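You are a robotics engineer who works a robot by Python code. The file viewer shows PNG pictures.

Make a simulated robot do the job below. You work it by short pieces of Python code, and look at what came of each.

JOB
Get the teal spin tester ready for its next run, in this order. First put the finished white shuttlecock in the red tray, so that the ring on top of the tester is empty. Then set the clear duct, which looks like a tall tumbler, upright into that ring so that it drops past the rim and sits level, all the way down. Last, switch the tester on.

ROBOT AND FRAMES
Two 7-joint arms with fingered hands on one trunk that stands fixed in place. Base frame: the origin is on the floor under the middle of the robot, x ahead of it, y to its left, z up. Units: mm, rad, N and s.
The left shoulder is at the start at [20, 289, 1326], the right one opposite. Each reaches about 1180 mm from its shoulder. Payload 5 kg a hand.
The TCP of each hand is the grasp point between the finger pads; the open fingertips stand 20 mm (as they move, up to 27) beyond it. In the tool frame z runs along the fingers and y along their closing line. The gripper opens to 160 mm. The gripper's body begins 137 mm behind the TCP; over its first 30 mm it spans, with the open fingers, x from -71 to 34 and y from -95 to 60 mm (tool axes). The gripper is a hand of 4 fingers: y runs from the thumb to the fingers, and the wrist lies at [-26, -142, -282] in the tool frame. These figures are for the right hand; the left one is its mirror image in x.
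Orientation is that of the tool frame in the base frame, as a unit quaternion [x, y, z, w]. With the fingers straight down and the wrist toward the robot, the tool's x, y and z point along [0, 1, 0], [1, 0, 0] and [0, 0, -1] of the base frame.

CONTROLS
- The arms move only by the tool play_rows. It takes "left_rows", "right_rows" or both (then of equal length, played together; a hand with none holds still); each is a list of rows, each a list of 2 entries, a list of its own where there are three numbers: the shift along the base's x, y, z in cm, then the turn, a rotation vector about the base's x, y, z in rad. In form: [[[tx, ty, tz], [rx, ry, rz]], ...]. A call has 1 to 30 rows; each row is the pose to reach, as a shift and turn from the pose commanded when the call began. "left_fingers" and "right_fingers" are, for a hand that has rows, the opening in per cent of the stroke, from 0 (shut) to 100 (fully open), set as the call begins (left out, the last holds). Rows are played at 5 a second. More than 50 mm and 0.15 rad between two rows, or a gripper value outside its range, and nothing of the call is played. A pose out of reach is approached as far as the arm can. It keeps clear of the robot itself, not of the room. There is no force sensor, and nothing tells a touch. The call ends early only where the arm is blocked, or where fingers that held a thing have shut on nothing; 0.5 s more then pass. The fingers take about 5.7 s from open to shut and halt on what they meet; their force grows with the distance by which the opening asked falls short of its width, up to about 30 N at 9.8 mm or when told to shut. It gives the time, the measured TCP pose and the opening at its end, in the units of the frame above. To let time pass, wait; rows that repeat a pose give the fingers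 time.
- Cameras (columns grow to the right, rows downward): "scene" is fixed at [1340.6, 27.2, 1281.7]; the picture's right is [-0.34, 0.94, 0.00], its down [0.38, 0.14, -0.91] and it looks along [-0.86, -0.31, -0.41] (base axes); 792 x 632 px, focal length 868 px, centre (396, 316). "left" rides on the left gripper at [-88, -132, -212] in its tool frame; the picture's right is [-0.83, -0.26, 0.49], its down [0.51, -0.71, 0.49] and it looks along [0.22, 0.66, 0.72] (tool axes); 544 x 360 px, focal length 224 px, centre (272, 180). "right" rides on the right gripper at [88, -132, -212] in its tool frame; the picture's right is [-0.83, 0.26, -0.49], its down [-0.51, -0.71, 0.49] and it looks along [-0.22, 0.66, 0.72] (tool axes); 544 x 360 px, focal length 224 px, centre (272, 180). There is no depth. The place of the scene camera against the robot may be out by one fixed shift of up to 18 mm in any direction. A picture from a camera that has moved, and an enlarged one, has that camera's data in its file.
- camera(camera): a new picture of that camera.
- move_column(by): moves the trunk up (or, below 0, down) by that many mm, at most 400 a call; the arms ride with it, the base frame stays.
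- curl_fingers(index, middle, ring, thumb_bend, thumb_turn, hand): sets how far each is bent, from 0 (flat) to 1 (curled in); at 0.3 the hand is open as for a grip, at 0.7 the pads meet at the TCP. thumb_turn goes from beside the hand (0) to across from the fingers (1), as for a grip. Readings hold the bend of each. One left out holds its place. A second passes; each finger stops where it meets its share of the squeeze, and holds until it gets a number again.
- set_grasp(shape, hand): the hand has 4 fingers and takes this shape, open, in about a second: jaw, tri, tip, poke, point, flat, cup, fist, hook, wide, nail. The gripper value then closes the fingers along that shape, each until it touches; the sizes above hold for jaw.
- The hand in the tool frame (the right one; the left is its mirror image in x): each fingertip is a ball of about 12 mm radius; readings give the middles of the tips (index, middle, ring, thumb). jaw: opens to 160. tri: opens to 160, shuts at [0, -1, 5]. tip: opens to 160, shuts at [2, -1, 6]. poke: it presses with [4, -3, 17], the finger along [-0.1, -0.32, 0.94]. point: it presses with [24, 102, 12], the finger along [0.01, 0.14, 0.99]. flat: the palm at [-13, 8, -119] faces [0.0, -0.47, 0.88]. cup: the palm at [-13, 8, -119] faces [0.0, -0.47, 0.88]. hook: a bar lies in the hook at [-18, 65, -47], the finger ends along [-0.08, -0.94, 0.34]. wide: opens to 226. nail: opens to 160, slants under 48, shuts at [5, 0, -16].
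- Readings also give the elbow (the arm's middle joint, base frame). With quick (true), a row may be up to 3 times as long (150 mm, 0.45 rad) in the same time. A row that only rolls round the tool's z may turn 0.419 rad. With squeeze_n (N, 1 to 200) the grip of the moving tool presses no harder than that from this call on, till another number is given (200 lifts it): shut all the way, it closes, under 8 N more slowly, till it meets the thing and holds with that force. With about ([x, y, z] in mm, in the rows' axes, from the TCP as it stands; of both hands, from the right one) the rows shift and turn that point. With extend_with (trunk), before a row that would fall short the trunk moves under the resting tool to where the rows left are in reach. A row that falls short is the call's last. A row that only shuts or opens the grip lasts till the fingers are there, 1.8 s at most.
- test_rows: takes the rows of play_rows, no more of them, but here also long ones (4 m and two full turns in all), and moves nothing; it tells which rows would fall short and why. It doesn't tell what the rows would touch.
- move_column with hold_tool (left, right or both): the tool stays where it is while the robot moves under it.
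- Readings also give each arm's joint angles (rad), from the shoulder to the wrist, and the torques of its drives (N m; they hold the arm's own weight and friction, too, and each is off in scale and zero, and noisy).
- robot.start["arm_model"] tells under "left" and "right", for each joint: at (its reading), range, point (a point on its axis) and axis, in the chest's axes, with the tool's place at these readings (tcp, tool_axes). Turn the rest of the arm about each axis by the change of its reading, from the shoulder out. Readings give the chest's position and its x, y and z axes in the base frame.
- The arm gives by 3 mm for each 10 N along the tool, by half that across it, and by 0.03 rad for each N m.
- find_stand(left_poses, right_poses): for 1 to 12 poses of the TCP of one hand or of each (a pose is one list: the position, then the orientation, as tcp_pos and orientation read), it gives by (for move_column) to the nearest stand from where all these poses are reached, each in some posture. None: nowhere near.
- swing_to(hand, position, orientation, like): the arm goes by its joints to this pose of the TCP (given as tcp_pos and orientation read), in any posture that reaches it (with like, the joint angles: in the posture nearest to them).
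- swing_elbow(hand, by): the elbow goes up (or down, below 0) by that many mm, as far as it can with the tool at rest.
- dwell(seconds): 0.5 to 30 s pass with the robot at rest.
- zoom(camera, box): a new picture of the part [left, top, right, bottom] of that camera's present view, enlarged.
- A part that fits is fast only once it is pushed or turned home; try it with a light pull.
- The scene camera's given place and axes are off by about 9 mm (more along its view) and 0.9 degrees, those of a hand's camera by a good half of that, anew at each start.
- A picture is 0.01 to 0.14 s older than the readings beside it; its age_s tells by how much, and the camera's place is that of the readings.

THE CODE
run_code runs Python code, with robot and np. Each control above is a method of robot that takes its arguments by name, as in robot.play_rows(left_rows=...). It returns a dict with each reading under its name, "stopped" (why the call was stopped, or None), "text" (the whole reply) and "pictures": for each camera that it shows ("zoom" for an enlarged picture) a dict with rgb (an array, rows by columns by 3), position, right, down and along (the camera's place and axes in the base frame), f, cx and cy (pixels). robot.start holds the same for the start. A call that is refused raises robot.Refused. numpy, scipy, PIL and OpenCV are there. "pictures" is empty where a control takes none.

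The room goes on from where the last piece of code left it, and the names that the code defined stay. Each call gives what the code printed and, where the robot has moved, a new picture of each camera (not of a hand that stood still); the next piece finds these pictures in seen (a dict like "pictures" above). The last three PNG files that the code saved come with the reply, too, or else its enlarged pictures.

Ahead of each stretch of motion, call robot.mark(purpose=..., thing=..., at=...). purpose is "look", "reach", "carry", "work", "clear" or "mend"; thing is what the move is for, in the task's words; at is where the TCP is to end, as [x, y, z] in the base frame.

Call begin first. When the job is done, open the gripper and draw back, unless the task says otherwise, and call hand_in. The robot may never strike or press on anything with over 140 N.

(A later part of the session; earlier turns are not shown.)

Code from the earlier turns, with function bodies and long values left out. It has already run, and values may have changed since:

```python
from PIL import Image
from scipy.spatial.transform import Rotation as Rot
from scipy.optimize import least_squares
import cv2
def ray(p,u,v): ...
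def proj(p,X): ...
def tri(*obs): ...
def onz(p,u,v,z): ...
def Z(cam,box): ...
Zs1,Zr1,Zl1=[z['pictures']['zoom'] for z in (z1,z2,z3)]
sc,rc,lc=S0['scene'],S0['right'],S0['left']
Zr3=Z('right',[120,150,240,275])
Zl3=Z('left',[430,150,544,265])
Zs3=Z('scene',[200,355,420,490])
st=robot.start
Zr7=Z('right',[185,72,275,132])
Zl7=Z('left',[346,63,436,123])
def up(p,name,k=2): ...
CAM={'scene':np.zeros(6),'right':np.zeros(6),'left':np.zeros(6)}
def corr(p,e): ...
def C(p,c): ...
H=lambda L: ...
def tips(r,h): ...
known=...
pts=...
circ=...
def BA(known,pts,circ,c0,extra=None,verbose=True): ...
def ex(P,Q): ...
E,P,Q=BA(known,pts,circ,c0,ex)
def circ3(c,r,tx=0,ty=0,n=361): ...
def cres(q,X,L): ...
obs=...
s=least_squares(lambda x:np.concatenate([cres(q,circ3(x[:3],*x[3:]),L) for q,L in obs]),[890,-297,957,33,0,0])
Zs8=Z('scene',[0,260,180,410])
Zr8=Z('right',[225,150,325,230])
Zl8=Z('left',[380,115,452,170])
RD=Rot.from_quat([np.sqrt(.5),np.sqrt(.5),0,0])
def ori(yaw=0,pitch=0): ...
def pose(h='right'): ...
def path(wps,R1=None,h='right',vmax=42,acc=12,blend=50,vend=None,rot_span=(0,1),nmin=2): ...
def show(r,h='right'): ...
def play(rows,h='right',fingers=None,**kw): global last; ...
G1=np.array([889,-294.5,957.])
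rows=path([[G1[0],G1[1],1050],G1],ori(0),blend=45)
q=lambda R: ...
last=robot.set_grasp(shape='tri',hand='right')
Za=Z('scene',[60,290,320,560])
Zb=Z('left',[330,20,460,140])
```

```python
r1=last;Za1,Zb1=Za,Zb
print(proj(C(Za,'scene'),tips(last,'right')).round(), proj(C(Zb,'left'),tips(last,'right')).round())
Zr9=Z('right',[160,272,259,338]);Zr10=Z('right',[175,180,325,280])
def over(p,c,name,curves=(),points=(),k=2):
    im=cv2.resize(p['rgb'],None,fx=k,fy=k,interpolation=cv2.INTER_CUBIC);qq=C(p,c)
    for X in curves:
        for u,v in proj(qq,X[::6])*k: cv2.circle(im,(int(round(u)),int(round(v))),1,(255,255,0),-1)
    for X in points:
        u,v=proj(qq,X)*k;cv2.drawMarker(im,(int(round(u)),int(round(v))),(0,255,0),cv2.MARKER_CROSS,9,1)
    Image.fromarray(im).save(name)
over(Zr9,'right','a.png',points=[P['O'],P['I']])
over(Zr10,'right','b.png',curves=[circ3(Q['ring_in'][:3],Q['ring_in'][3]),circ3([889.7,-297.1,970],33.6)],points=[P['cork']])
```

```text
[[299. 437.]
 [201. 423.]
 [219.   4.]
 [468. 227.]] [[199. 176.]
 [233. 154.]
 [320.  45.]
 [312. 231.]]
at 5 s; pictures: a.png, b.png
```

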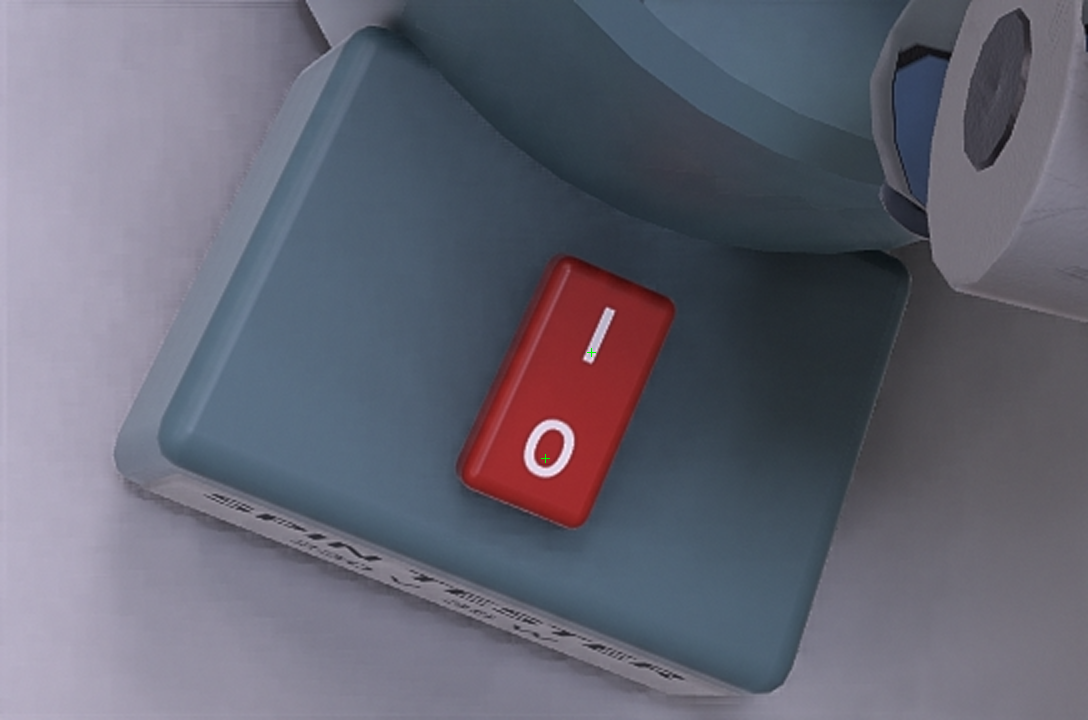

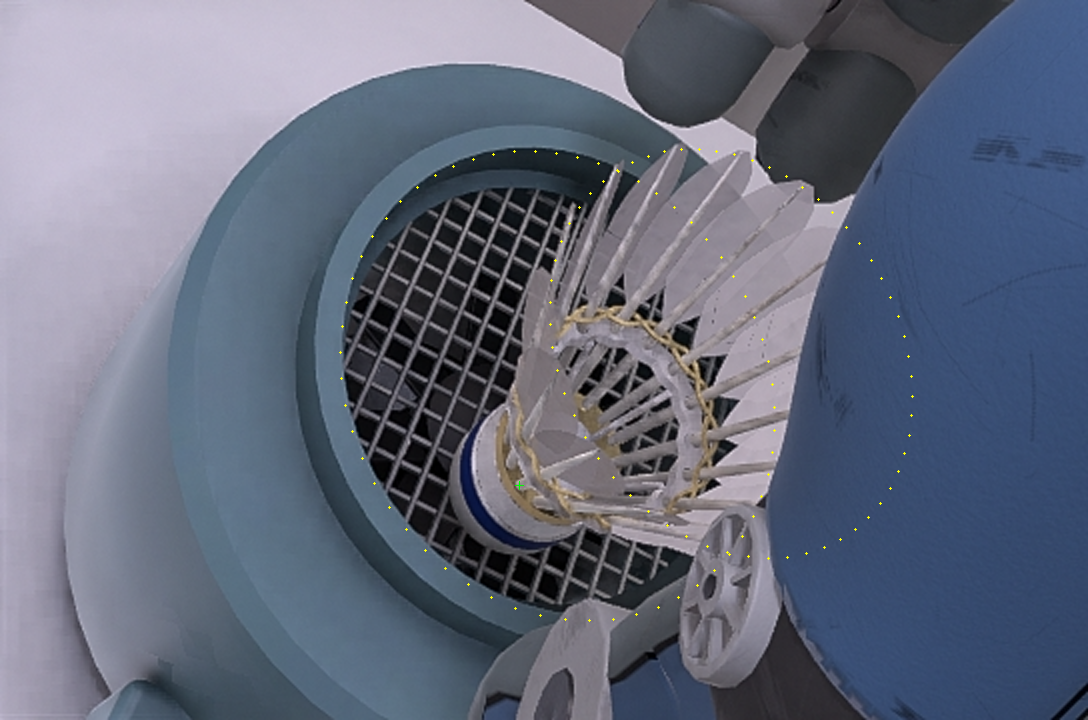

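```python
pts['O']=[('right',Zr1,212.5,250),('left',Zl8,289,165.5),('right',Zr9,549.5/2,448.5/2)]
pts['I']=[('right',Zr1,219,240.5),('left',Zl8,264,140),('right',Zr9,599/2,335/2)]
circ['ring_in'].append(('right',Zr10,H([(345,360),(362,258),(420,185),(520,148),(590,155),(372,465),(440,558),(530,606)])))
circ['ring_out'].append(('right',Zr10,H([(316,345),(335,250),(410,160),(520,124),(600,134),(345,470),(420,573),(520,630)])))
c0={k:v for k,v in Q.items()}
E,P,Q=BA(known,pts,circ,c0,ex);CAM.update(E)
g=np.array([890.5,-297.2,958.])
robot.mark(purpose='reach',thing='white shuttlecock',at=g.tolist())
rows=path([g]);rows+= [rows[-1]]*8
r=play(rows,fingers=0,squeeze_n=3)
Za=Z('scene',[60,290,320,560]);Zb=Z('left',[345,40,445,120])
```

```text
scene [ 1.7  6.5 12.2] [-0.0054  0.004   0.0142]
right [ 1.3 -2.  -7.5] [ 0.0009  0.0187 -0.0004]
left [2.6 0.1 4.6] [0.0043 0.0041 0.0058]
far [1097.8 -499.7  761.9] [2.4 1.6 1.6]
near [ 501.5 -498.8  761.8] [1.4 1.3 1.3]
ball [ 635.6 -392.4  775. ] [1.2 1.1 1.3]
cork [ 890.8 -297.7  885.4] [1.2 1.1 1.3]
O [ 809.7 -300.4  819.4] [1.3 1.  1.7]
I [ 823.1 -300.4  821.6] [1.3 1.1 1.8]
pl1 [728.9 -27.4 785.6] [1.6 1.2 2.4]
pl2 [621.7 -26.5 785.5] [1.3 1.2 2.4]
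ring_in [ 919.7 -300.7  883.7   50.3] [0.9 1.  1.2 0.2]
ring_out [ 919.7 -300.7  883.7   55.8] [0.9 1.  1.2 0.2]
duct_top [ 649.5 -150.7  951.2   65.2] [0.9 0.7 0.8 0.3]
duct_bot [ 649.6 -150.8  761.6   48.4] [1.  0.8 1.4 0.4]
blue [1009.1  -81.4 1036.4   40.9] [1.4 1.1 1.2 0.3]
green [ 999.9   38.6 1036.8   40.9] [1.6 1.  1.2 0.3]
{'priorscene': 0.7, 'priorright': 1.3, 'priorleft': 0.7, 'k0': 0.3, 'k1': 0.2, 'k2': 0.5, 'k3': 0.7, 'k4': 0.5, 'k5': 0.4, 'k6': 0.3, 'k7': 0.4, 'k8': 0.3, 'farleft0': 0.1, 'farright1': 0.1, 'nearscene0': 0.3, 'nearright1': 0.3, 'ballscene0': 0.1, 'ballright1': 0.4, 'ballleft2': 0.5, 'corkscene0': 0.1, 'corkright1': 0.2, 'corkleft2': 0.3, 'Oright0': 0.1, 'Oleft1': 0.2, 'Oright2': 0.1, 'Iright0': 0.5, 'Ileft1': 0.5, 'Iright2': 0.1, 'pl1right0': 0.8, 'pl1left1': 0.8, 'pl2right0': 0.5, 'pl2left1': 0.7, 'ring_inscene0': 0.1, 'ring_inright1': 0.3, 'ring_inleft2': 0.5, 'ring_inright3': 0.3, 'ring_outscene0': 0.2, 'ring_outright1': 0.4, 'ring_outleft2': 0.1, 'ring_outright3': 0.4, 'duct_topscene0': 0.5, 'duct_topleft1': 1.0, 'duct_topright2': 1.0, 'duct_botleft0': 0.3, 'duct_botright1': 0.8, 'bluescene0': 0.7, 'blueleft1': 0.6, 'greenscene0': 0.4, 'greenleft1': 0.6, 'extra': 0.2}
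stopped None clock 7.9
  tcp_pos [892.1, -296.9, 958.4]
  orientation [0.707, 0.707, -0.001, 0.001]
  grip_width 46.6
  bend [0.6, 0.6, 0.98, 0.57, 1.0]
  fingertips [[15.4, 32.4, 5.6], [-15.8, 33.4, 5.7], [-44.8, -9.3, -94.8], [-0.4, -39.7, 5.0]]
  joint angles [2.047, -0.18, -0.335, 1.311, -1.819, 0.307, 2.065]
  joint torques [56.56, 0.57, -8.88, -17.84, 1.58, -1.97, 0.19]
  elbow [426.3, -217.4, 1498.8]
at 8 s; pictures: scene, right, 034_zoom.png, 035_zoom.png
```

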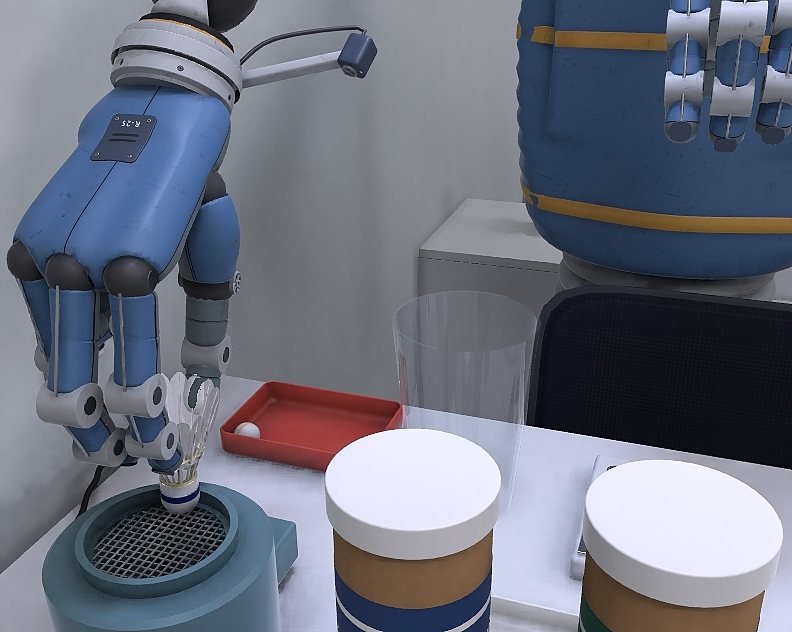

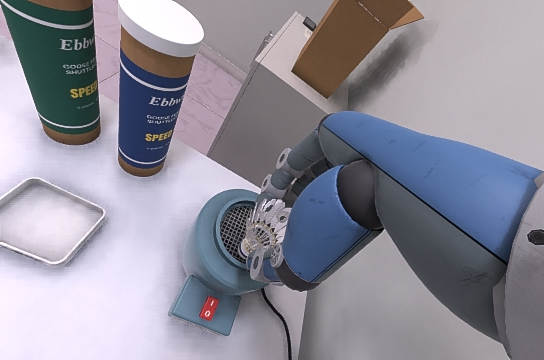

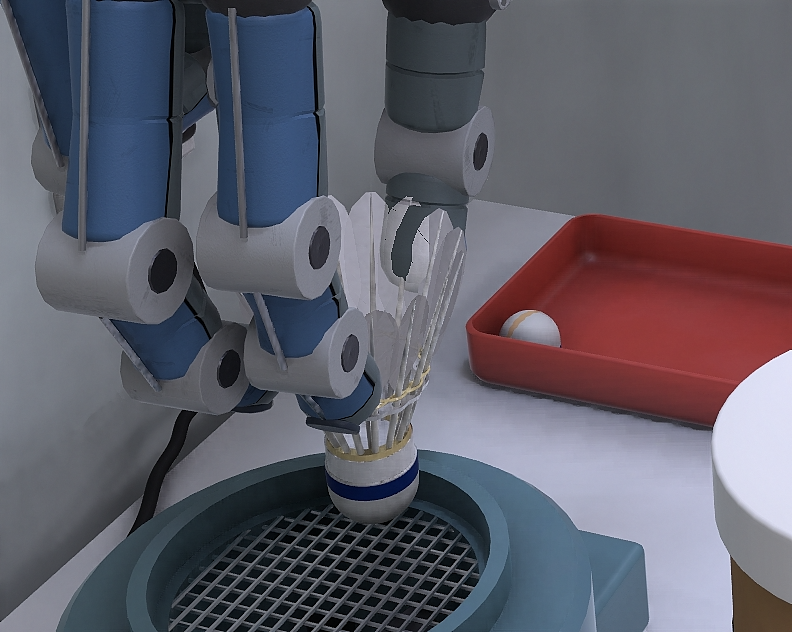

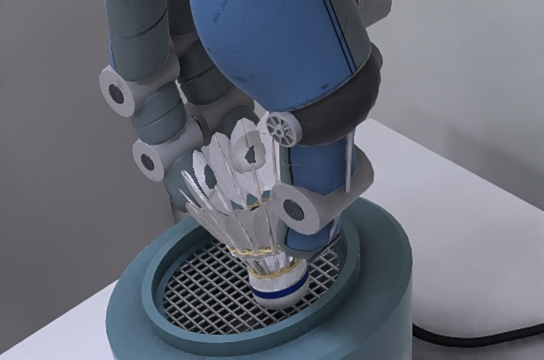

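```python
ck,e=tri((C(Za,'scene'),374,477),(C(Zb,'left'),281,284));print(ck,e,ck-pose()[0])
off=ck-pose()[0]
goal=np.array([598,-320,765+14+1.5])-off
print(goal)
rows=path([[pose()[0][0],pose()[0][1],1020],[goal[0],goal[1],990],goal],blend=[30,70])
print((np.array([r[0] for r in rows])*10+pose()[0]).round())
print(robot.test_rows(right_rows=rows)['text'])
```

```text
[ 886.8 -301.8  891.7] [0.1, 0.1] [ -5.3  -4.9 -66.7]
[ 603.3 -315.1  847.2]
[[ 892. -297.  964.]
 [ 892. -297.  981.]
 [ 888. -297. 1008.]
 [ 854. -299. 1016.]
 [ 814. -302. 1012.]
 [ 775. -304. 1008.]
 [ 736. -307. 1004.]
 [ 696. -309. 1000.]
 [ 657. -312.  995.]
 [ 623. -314.  977.]
 [ 606. -315.  946.]
 [ 603. -315.  916.]
 [ 603. -315.  892.]
 [ 603. -315.  873.]
 [ 603. -315.  859.]
 [ 603. -315.  850.]
 [ 603. -315.  847.]]
every row is in reach
right fingertips at the last pose, as now bent (base frame): [[633.0, -299.0, 842.0], [634.0, -331.0, 842.0], [591.0, -360.0, 943.0], [561.0, -315.0, 843.0]]
at 8 s; pictures: scene
```

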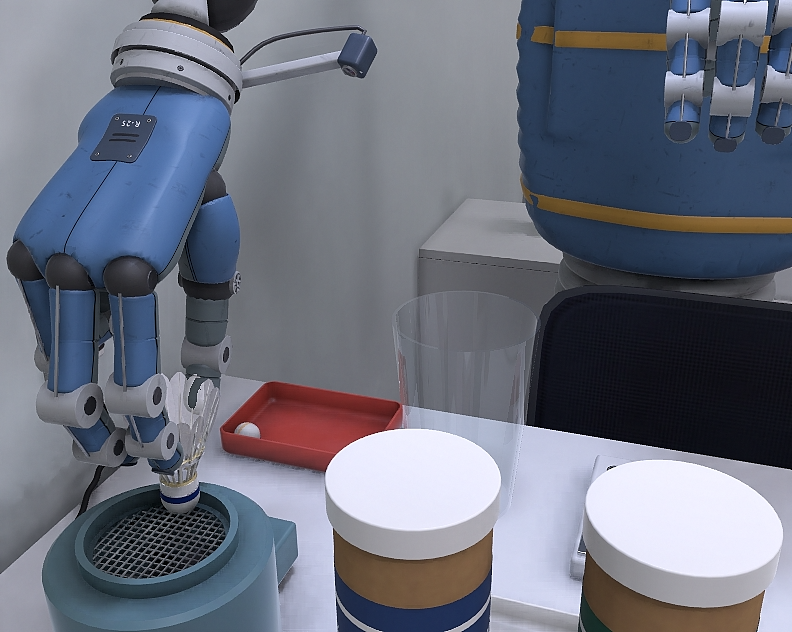

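```python
ax=np.array([3.5,4.5,62.]);ax/=np.linalg.norm(ax)
dR=Rot.from_rotvec(np.cross(ax,[0,0,1]))
goal=np.array([598,-325,765+14+1.0])-dR.apply(off);print(goal)
robot.mark(purpose='carry',thing='white shuttlecock',at=goal.tolist())
p0,R0=pose()
r=play(path([[p0[0],p0[1],1015],[goal[0],goal[1],960],goal],dR*R0,blend=[30,70],rot_span=(.15,.8)))
Za=Z('scene',[200,300,430,490]);Zb=Z('right',[150,170,330,330]);Zc=Z('left',[430,130,544,260])
```

```text
[ 599.53741603 -324.93760797  847.07177096]
stopped None clock 12.5
  tcp_pos [597.3, -324.3, 847.5]
  orientation [0.705, 0.707, 0.044, -0.006]
  grip_width 45.1
  bend [0.6, 0.6, 0.99, 0.58, 1.0]
  fingertips [[15.5, 32.9, 5.4], [-15.8, 33.4, 5.7], [-44.8, -9.3, -94.8], [1.1, -39.8, 5.7]]
  joint angles [2.079, -0.157, -0.309, 2.162, -0.435, 0.859, 0.555]
  joint torques [41.7, -0.79, -6.95, -4.08, 1.77, 4.94, 0.21]
  elbow [422.5, -231.2, 1512.9]
at 12 s; pictures: scene, right, 040_zoom.png, 041_zoom.png, 042_zoom.png
```

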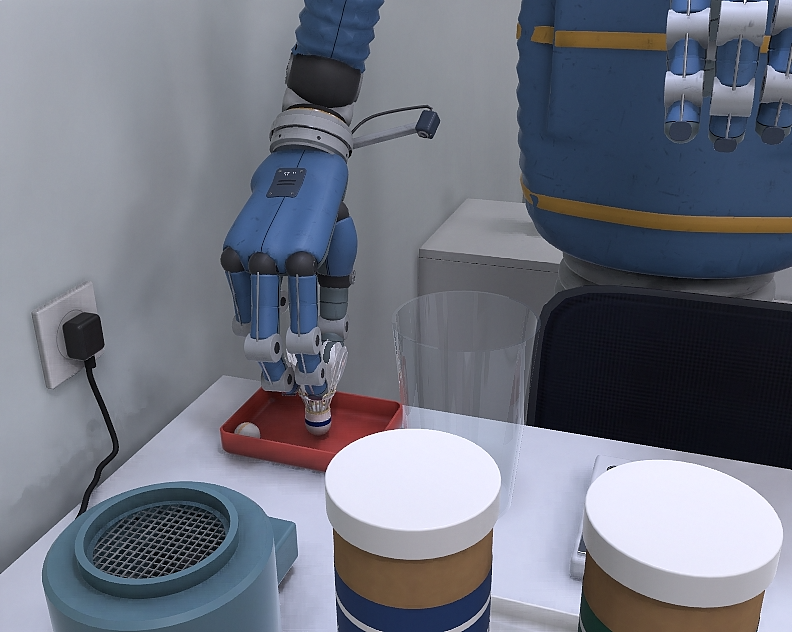

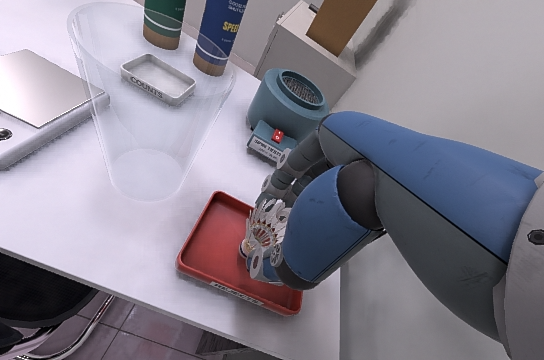

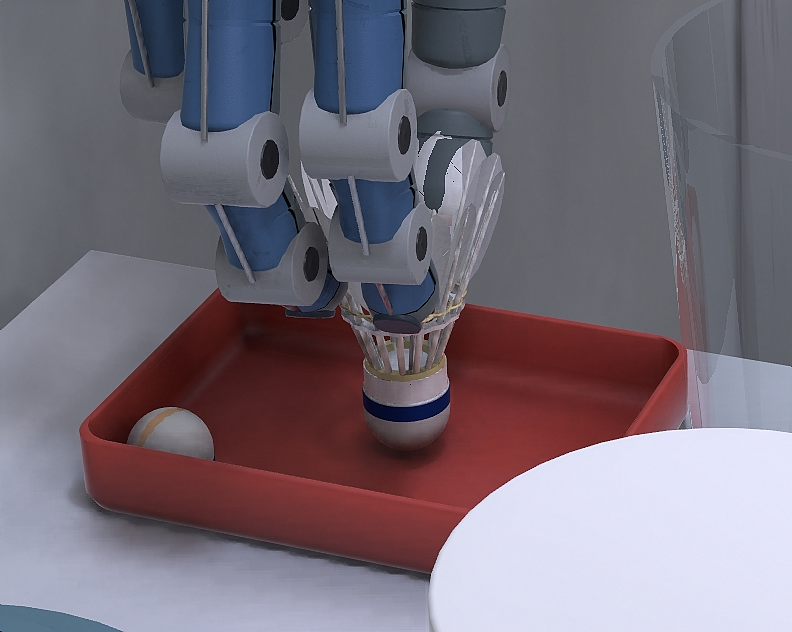

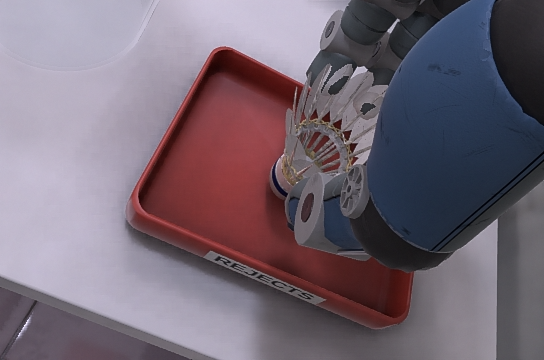

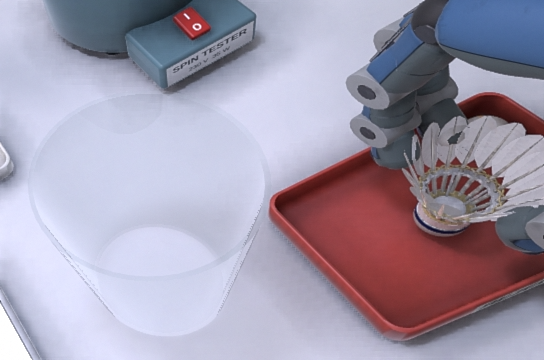

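```python
print(tri((C(Za,'scene'),406.5,408),(C(Zc,'left'),442,212)))
Zr11=Z('right',[55,0,255,133]);Zr12=Z('right',[95,130,215,210]);Zs9=Z('scene',[65,465,250,612]);Zl9=Z('left',[360,75,432,123])
up(Zr11,'a.png');up(Zr12,'b.png');up(Zs9,'c.png',1)
```

```text
(array([ 599.3, -326.3,  782.9]), [1.5, 1.5])
at 12 s; pictures: a.png, b.png, c.png
```

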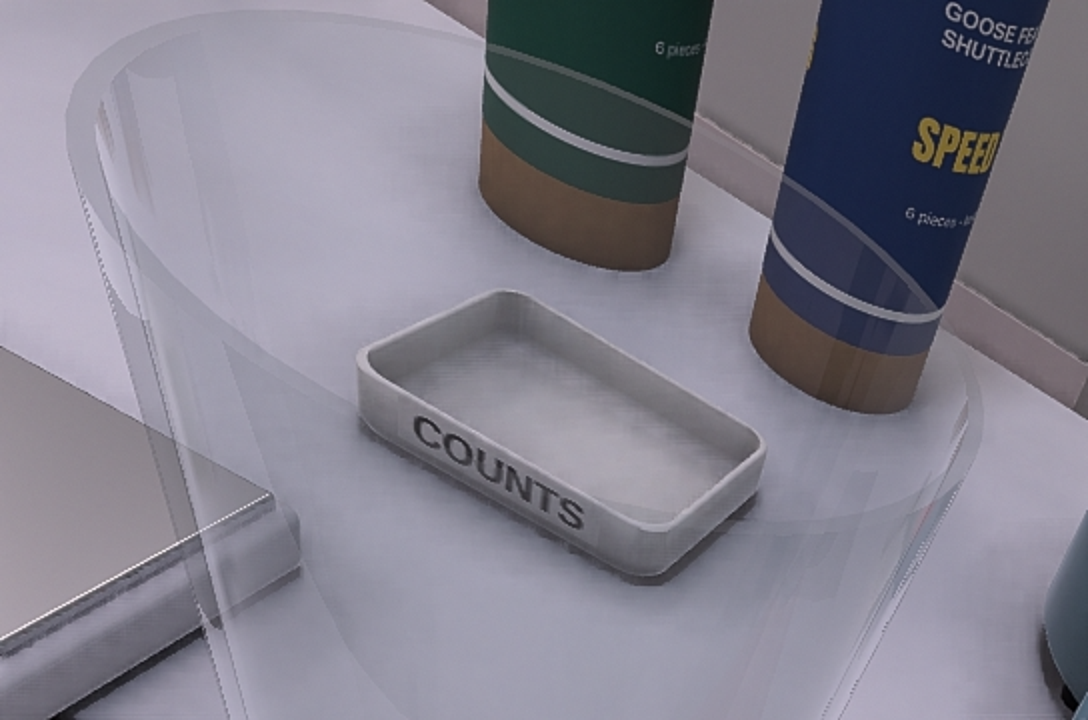

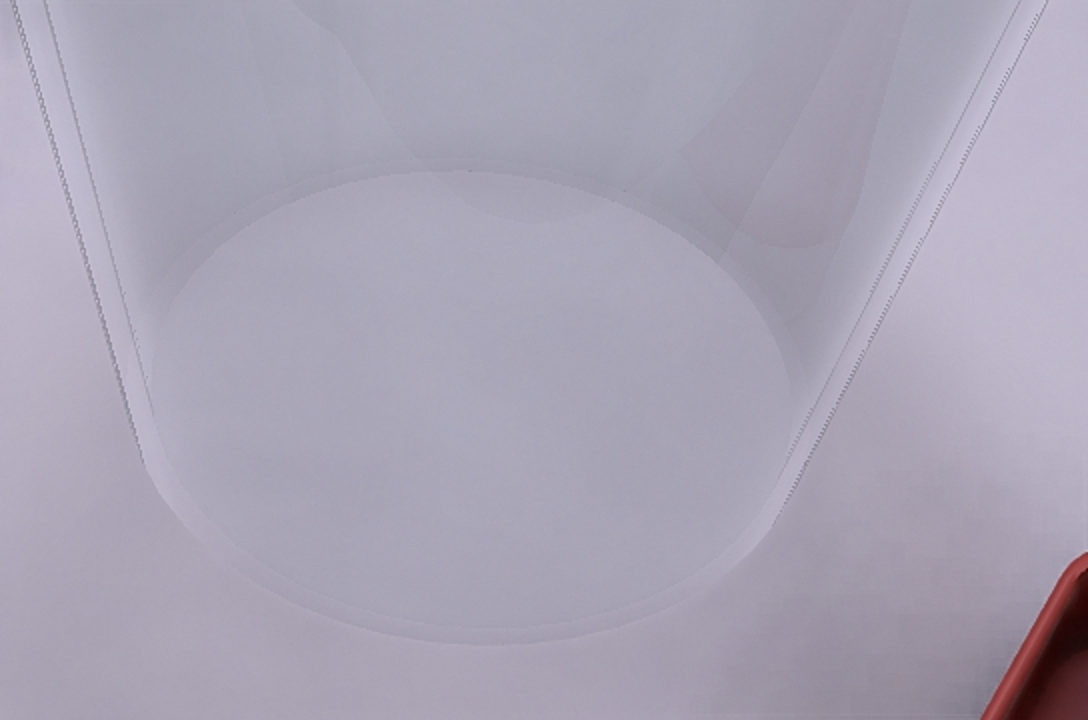

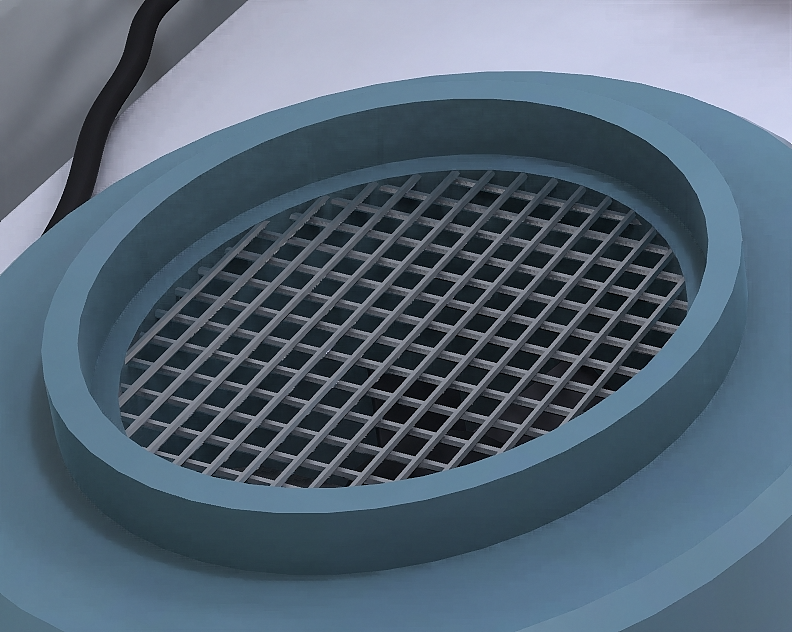

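```python
circ['duct_top'].append(('right',Zr11,H([(66,130),(85,70),(140,25),(240,10),(350,16),(490,44),(600,80),(690,121),(785,176),(870,240),(935,305),(984,420),(960,484),(880,528),(780,541),(330,425),(220,342),(130,250)])))
circ['duct_bot'].append(('right',Zr12,H([(146,466),(185,530),(250,585),(350,627),(490,645),(620,628),(720,580),(772,526),(470,158)])))
c0={k:v for k,v in Q.items()}
E,P,Q=BA(known,pts,circ,c0,ex,verbose=False);CAM.update(E)
for n in Q: print(n,Q[n].round(1))
s=least_squares(lambda x:cres(C(Zs9,'scene'),circ3([*Q['ring_in'][:2],x[0]],Q['ring_in'][3]),[(93,375),(130,305),(200,241),(300,187),(400,161),(480,154),(560,161),(640,190),(690,235)]),[872]);print('seat z',s.x,s.fun.round(1))
p0,R0=pose()
robot.mark(purpose='carry',thing='white shuttlecock',at=(p0+[0,0,-2.5]).tolist())
r=play([[[0,0,-.25],[0,0,0]]])
robot.mark(purpose='clear',thing='white shuttlecock',at=(p0+[0,0,70]).tolist())
rows=[[[0,0,0],[0,0,0]]]*2+path([p0+[0,0,70]],vend=12)
r=play(rows,fingers=66)
Za=Z('scene',[200,300,430,490])
```

```text
ring_in [ 919.9 -301.4  881.9   50.5]
ring_out [ 919.9 -301.4  881.9   56. ]
duct_top [ 648.8 -150.7  950.3   65.6]
duct_bot [ 648.8 -150.8  759.7   48.8]
blue [1010.   -81.6 1035.4   41.1]
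green [1000.9   38.9 1035.8   41. ]
seat z [869.99812961] [ 0.1  0.4  0.3 -0.2 -0.1 -0.2 -0.2 -0.1  0.2]
stopped None clock 13.3
  tcp_pos [598.0, -325.4, 845.6]
  orientation [0.706, 0.707, 0.043, -0.006]
  grip_width 45.1
  bend [0.6, 0.6, 0.99, 0.58, 1.0]
  fingertips [[15.5, 32.9, 5.4], [-15.8, 33.4, 5.7], [-44.8, -9.3, -94.8], [1.1, -39.8, 5.7]]
  joint angles [2.073, -0.157, -0.307, 2.161, -0.431, 0.862, 0.553]
  joint torques [40.26, -0.82, -7.74, -4.01, 1.55, 4.94, 0.19]
  elbow [424.9, -229.2, 1509.9]
stopped None clock 16.1
  tcp_pos [597.7, -324.9, 917.9]
  orientation [0.706, 0.707, 0.045, -0.004]
  grip_width 103.8
  bend [0.44, 0.44, 0.95, 0.45, 0.99]
  fingertips [[15.1, 65.1, 6.9], [-16.5, 65.0, 6.5], [-44.7, -10.7, -86.6], [0.1, -67.4, 4.6]]
  joint angles [2.251, -0.162, -0.309, 2.239, -0.515, 0.778, 0.602]
  joint torques [40.19, -0.5, -6.71, -6.5, 1.72, 4.86, 0.23]
  elbow [383.8, -224.2, 1580.9]
at 16 s; pictures: scene, right, 050_zoom.png
```

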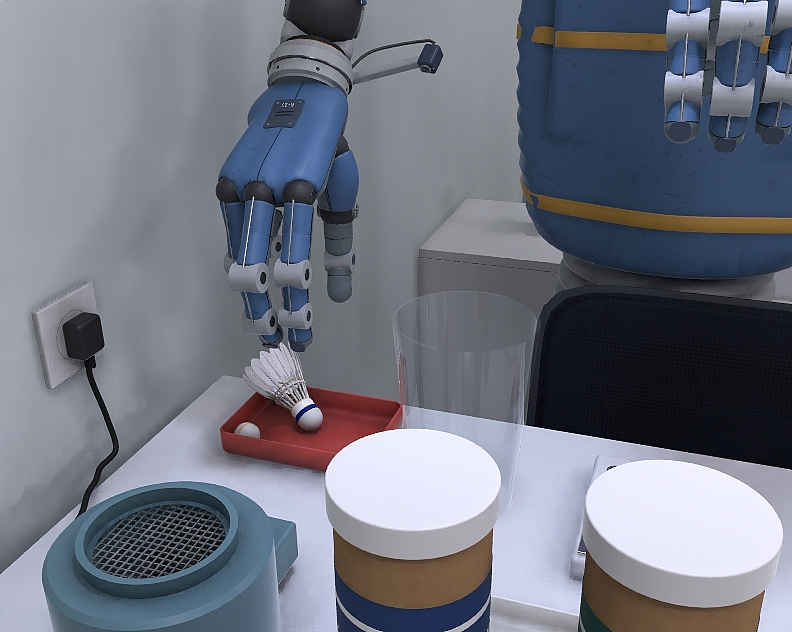

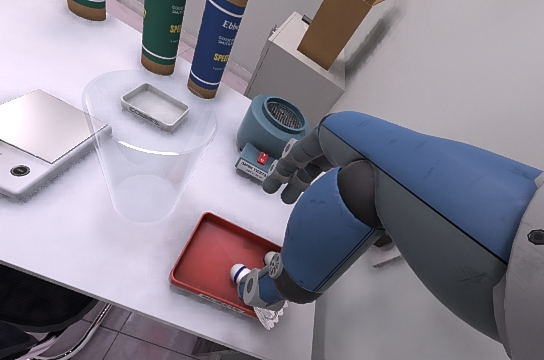

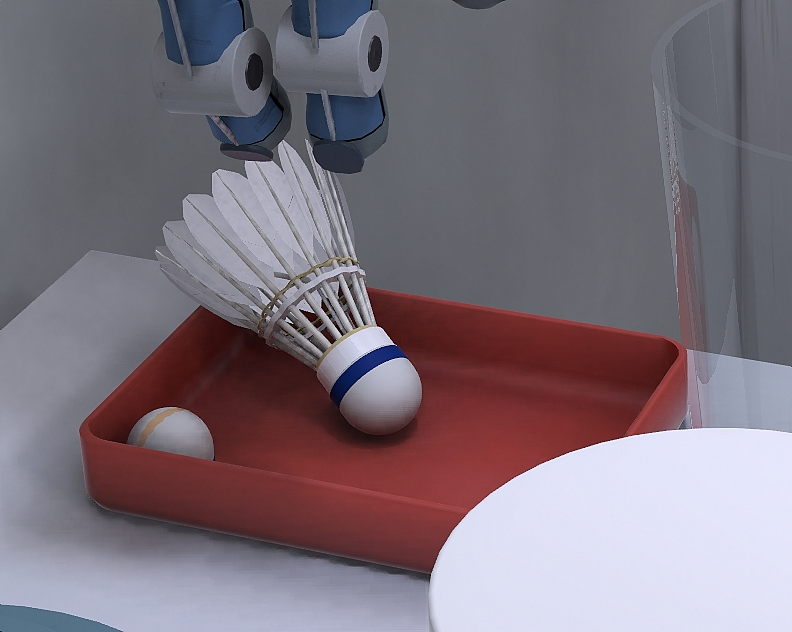

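```python
Za=Z('scene',[200,300,430,490]);Zb=Z('right',[160,200,340,350]);Zc=Z('left',[430,130,544,260])
```

```text
at 16 s; pictures: 052_zoom.png, 053_zoom.png, 054_zoom.png
```

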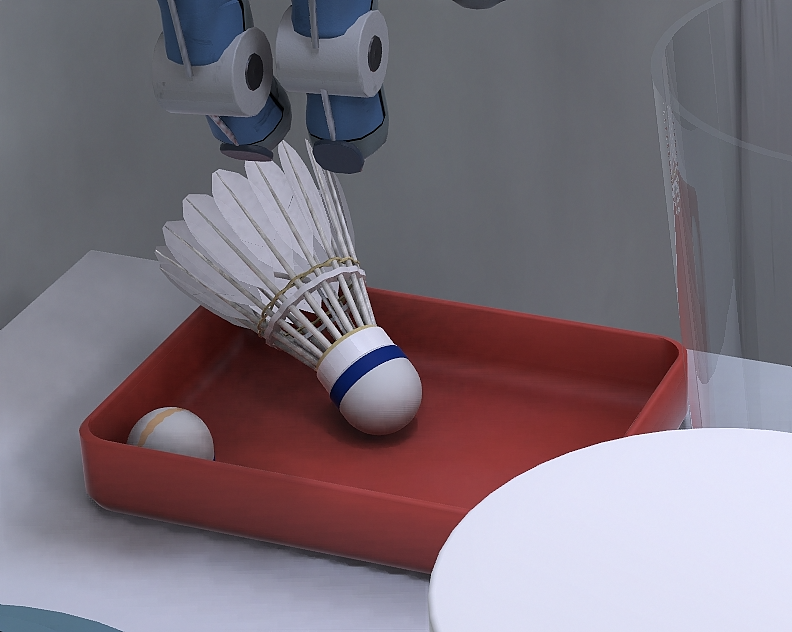

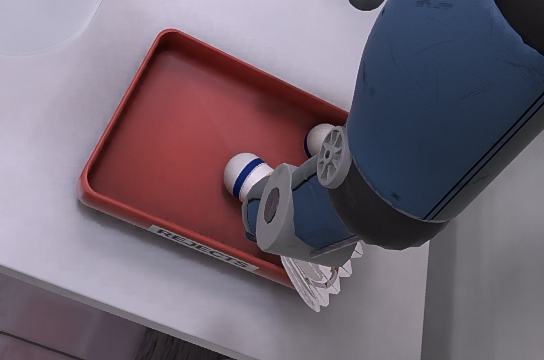

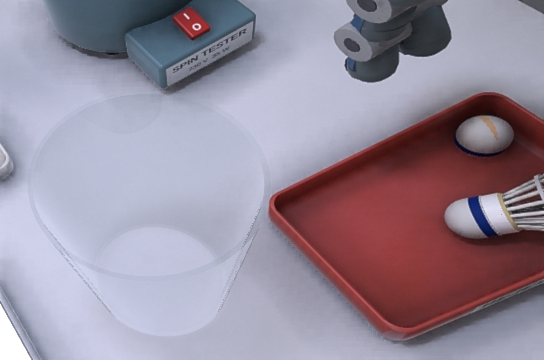

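```python
ck,e=tri((C(Za,'scene'),379,392),(C(Zc,'left'),468,218),(C(Zb,'right'),243,174));print(ck,e)
obs=[(C(Za,'scene'),[(157,253),(165,223),(185,195),(215,170),(248,152),(282,140),(307,141)]),(C(Zb,'right'),[(318,311),(328,303),(339,291),(352,274),(363,254)])]
def sk(x):
    a=np.array([np.cos(x[1])*np.cos(x[0]),np.cos(x[1])*np.sin(x[0]),np.sin(x[1])]);u=np.cross(a,[0,0,1]);u/=np.linalg.norm(u);v=np.cross(a,u);th=np.linspace(0,2*np.pi,361)
    return ck+84.5*a+33.6*(np.outer(np.cos(th),u)+np.outer(np.sin(th),v)),a
s=least_squares(lambda x:np.concatenate([cres(q_,sk(x)[0],L) for q_,L in obs]),[-2.2,.5]);X,a=sk(s.x)
print(np.degrees(s.x),s.fun.round(1));print('skirt centre',X.mean(0).round(),'min',X.min(0).round(),'max',X.max(0).round(),'middle',(ck+35*a).round())
```

```text
[ 588.2 -339.2  778.1] [0.7, 1.1, 0.7]
[-118.19041155   30.39138913] [ 0.4  0.8  1.2  1.   0.3  0.  -1.  -2.  -1.4 -1.6 -2.1 -1.9]
skirt centre [ 554. -403.  821.] min [ 523. -425.  792.] max [ 584. -382.  850.] middle [ 574. -366.  796.]
at 16 s; pictures: none, as the robot has not moved
```

```python
G2=np.array([649.4,-150.6,937.])
p0,R0=pose()
rows=path([[p0[0]+5,p0[1]+20,1010],[G2[0],G2[1],1015],G2],ori(20),blend=[45,35],rot_span=(0.05,.7))
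print((np.array([r[0] for r in rows])*10+p0).round())
t=robot.test_rows(right_rows=rows)['text'];print(t)
if 'every row is in reach' in t:
    robot.mark(purpose='reach',thing='clear duct',at=G2.tolist())
    r=play(rows,fingers=100)
    print(tips(last,'right').round(1))
    Za=Z('scene',[340,200,600,420]);Zb=Z('right',[150,130,380,350]);Zc=Z('left',[320,130,490,290])
```

```text
[[ 598. -324.  924.]
 [ 599. -320.  941.]
 [ 600. -314.  968.]
 [ 606. -296. 1000.]
 [ 617. -259. 1011.]
 [ 628. -221. 1013.]
 [ 639. -186. 1014.]
 [ 647. -159. 1006.]
 [ 649. -151.  983.]
 [ 649. -151.  963.]
 [ 649. -151.  949.]
 [ 649. -151.  940.]
 [ 649. -151.  937.]]
every row is in reach
right fingertips at the last pose, as now bent (base frame): [[704.0, -113.0, 930.0], [715.0, -142.0, 931.0], [653.0, -196.0, 1024.0], [585.0, -172.0, 933.0]]
stopped None clock 19.1
  tcp_pos [647.8, -148.6, 936.4]
  orientation [0.575, 0.818, 0.0, -0.001]
  grip_width 150.7
  bend [0.3, 0.3, 0.95, 0.34, 0.97]
  fingertips [[16.7, 91.9, 6.3], [-16.8, 91.6, 5.9], [-44.7, -10.7, -86.6], [-0.8, -92.9, 3.4]]
  joint angles [2.34, -0.239, -0.007, 2.04, -0.595, 0.443, 0.51]
  joint torques [42.22, 3.8, -3.68, -11.64, 1.19, 4.74, 0.14]
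  elbow [355.1, -182.5, 1603.7]
[[ 728.6 -101.8  930. ]
 [ 739.7 -133.4  930.4]
 [ 653.  -194.4 1022.9]
 [ 560.7 -180.8  933.1]]
at 20 s; pictures: scene, right, 057_zoom.png, 058_zoom.png, 059_zoom.png
```

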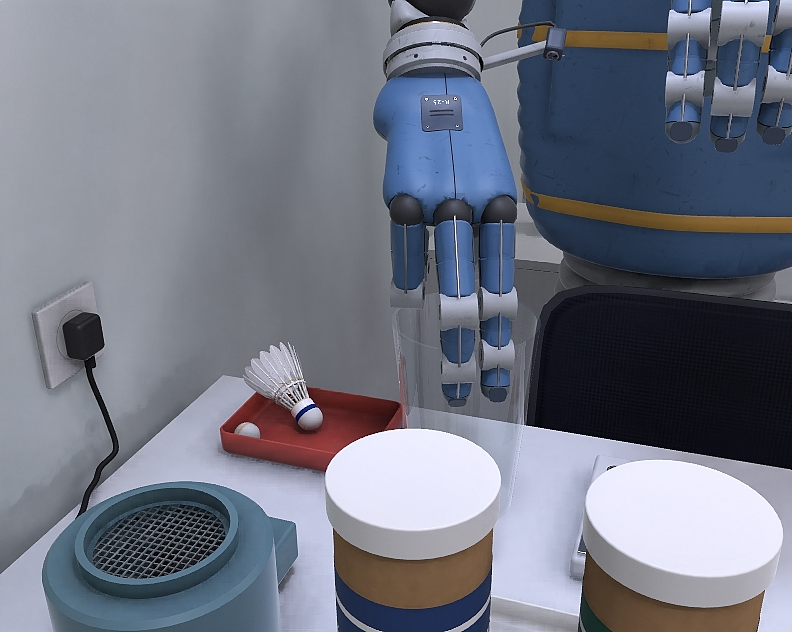

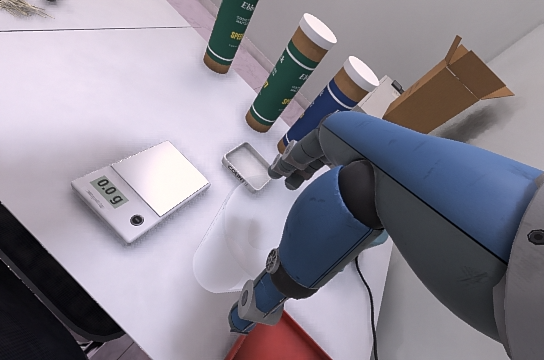

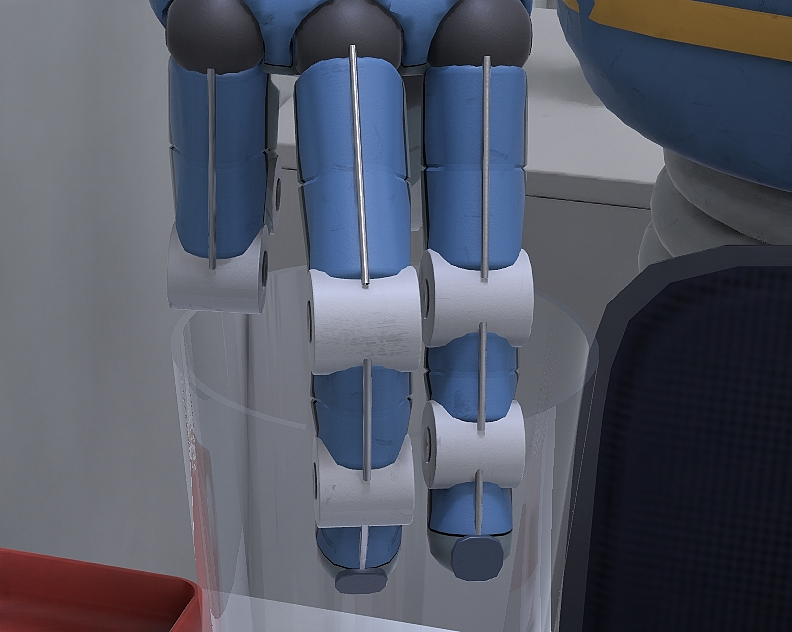

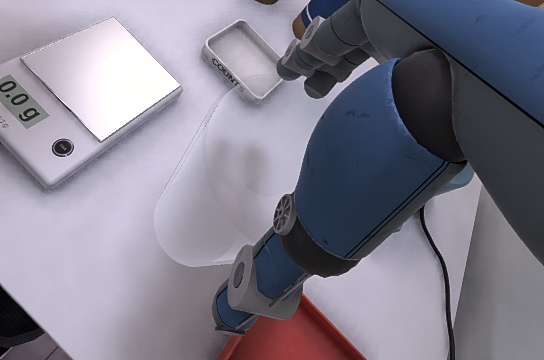

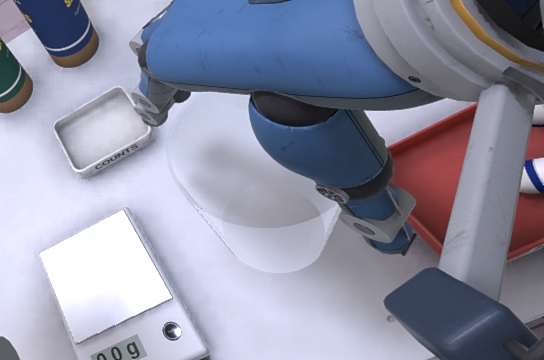

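```python
rr=robot.zoom(camera='right',box=[160,165,370,305]);Zb=rr['pictures']['zoom'];print(rr['text'])
cur=[circ3(Q['duct_top'][:3],Q['duct_top'][3]),circ3(Q['duct_bot'][:3],Q['duct_bot'][3])]
over(Za,'scene','a.png',cur,tips(last,'right'),k=1);over(Zb,'right','b.png',cur,tips(last,'right'));over(Zc,'left','c.png',cur,tips(last,'right'))
```

```text
2.57 times; it has an f, cx and cy of its own
at 22 s; pictures: a.png, b.png, c.png
```

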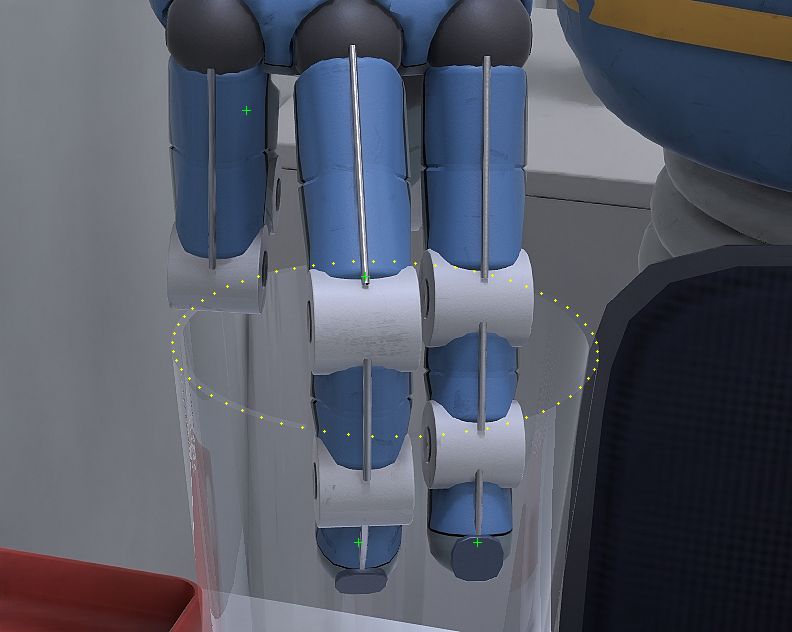

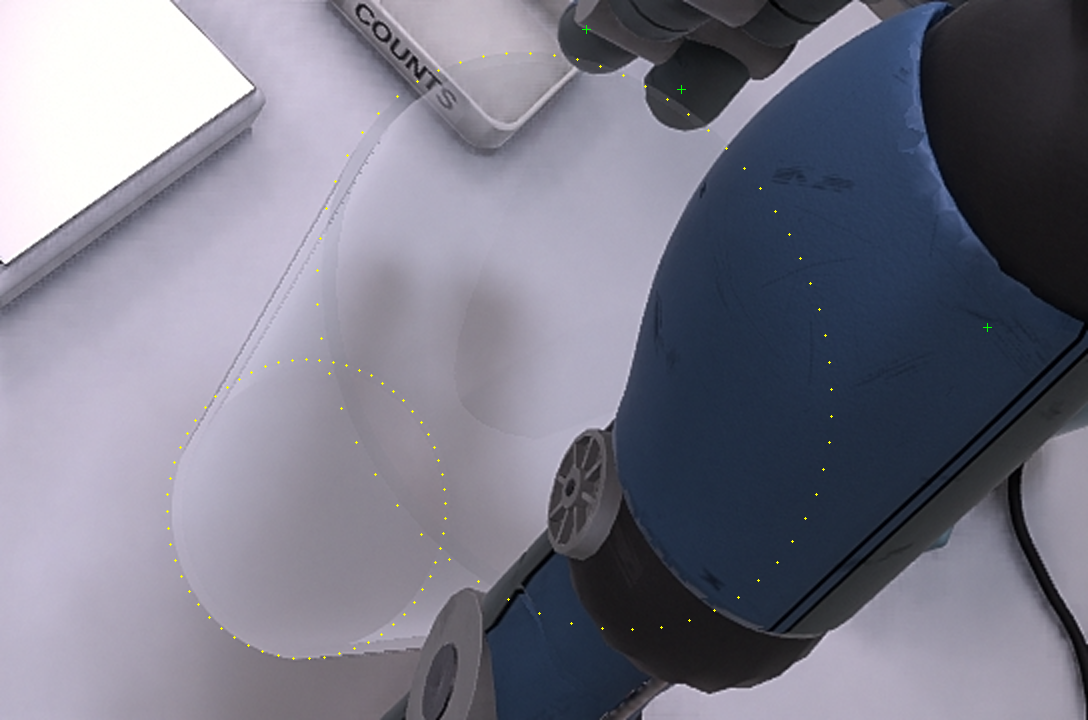

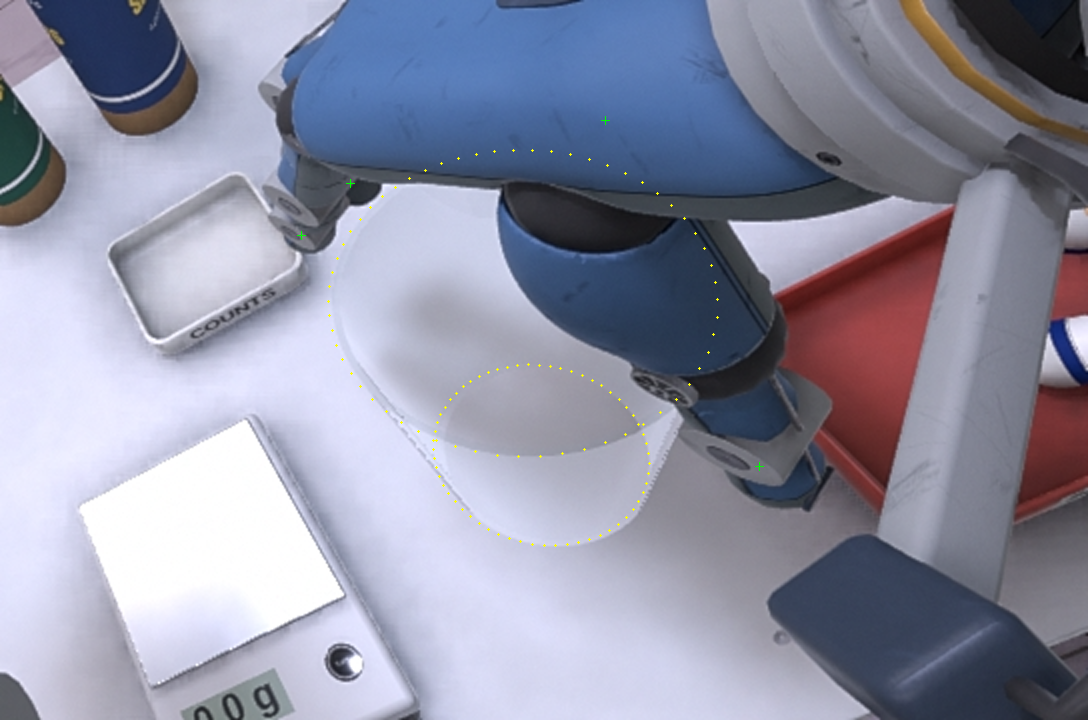

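```python
g=np.array([649.0,-150.8,936.5])
robot.mark(purpose='reach',thing='clear duct',at=g.tolist())
rows=path([g]);rows+=[rows[-1]]*6
r=play(rows,fingers=0,squeeze_n=10)
print(tips(last,'right').round(1))
Za=Z('scene',[330,270,630,540]);Zb=Z('right',[160,165,370,305]);Zc=Z('left',[320,130,490,290])
over(Za,'scene','a.png',cur,tips(last,'right'),k=1);over(Zb,'right','b.png',cur,tips(last,'right'));over(Zc,'left','c.png',cur,tips(last,'right'))
```

```text
stopped None clock 23.8
  tcp_pos [648.7, -151.2, 937.7]
  orientation [0.575, 0.818, 0.0, -0.001]
  grip_width 122.8
  bend [0.4, 0.4, 0.98, 0.39, 0.98]
  fingertips [[14.9, 73.5, 7.0], [-14.9, 73.3, 5.8], [-44.8, -11.0, -94.3], [-0.8, -74.2, 5.0]]
  joint angles [2.339, -0.236, -0.009, 2.039, -0.597, 0.443, 0.508]
  joint torques [42.17, 4.49, -2.92, -11.96, 1.18, 4.77, 0.26]
  elbow [357.0, -187.3, 1603.8]
[[ 712.8 -112.3  930.6]
 [ 722.7 -140.4  931.8]
 [ 653.7 -197.2 1031.9]
 [ 579.1 -177.1  932.8]]
at 24 s; pictures: scene, right, a.png, b.png, c.png
```

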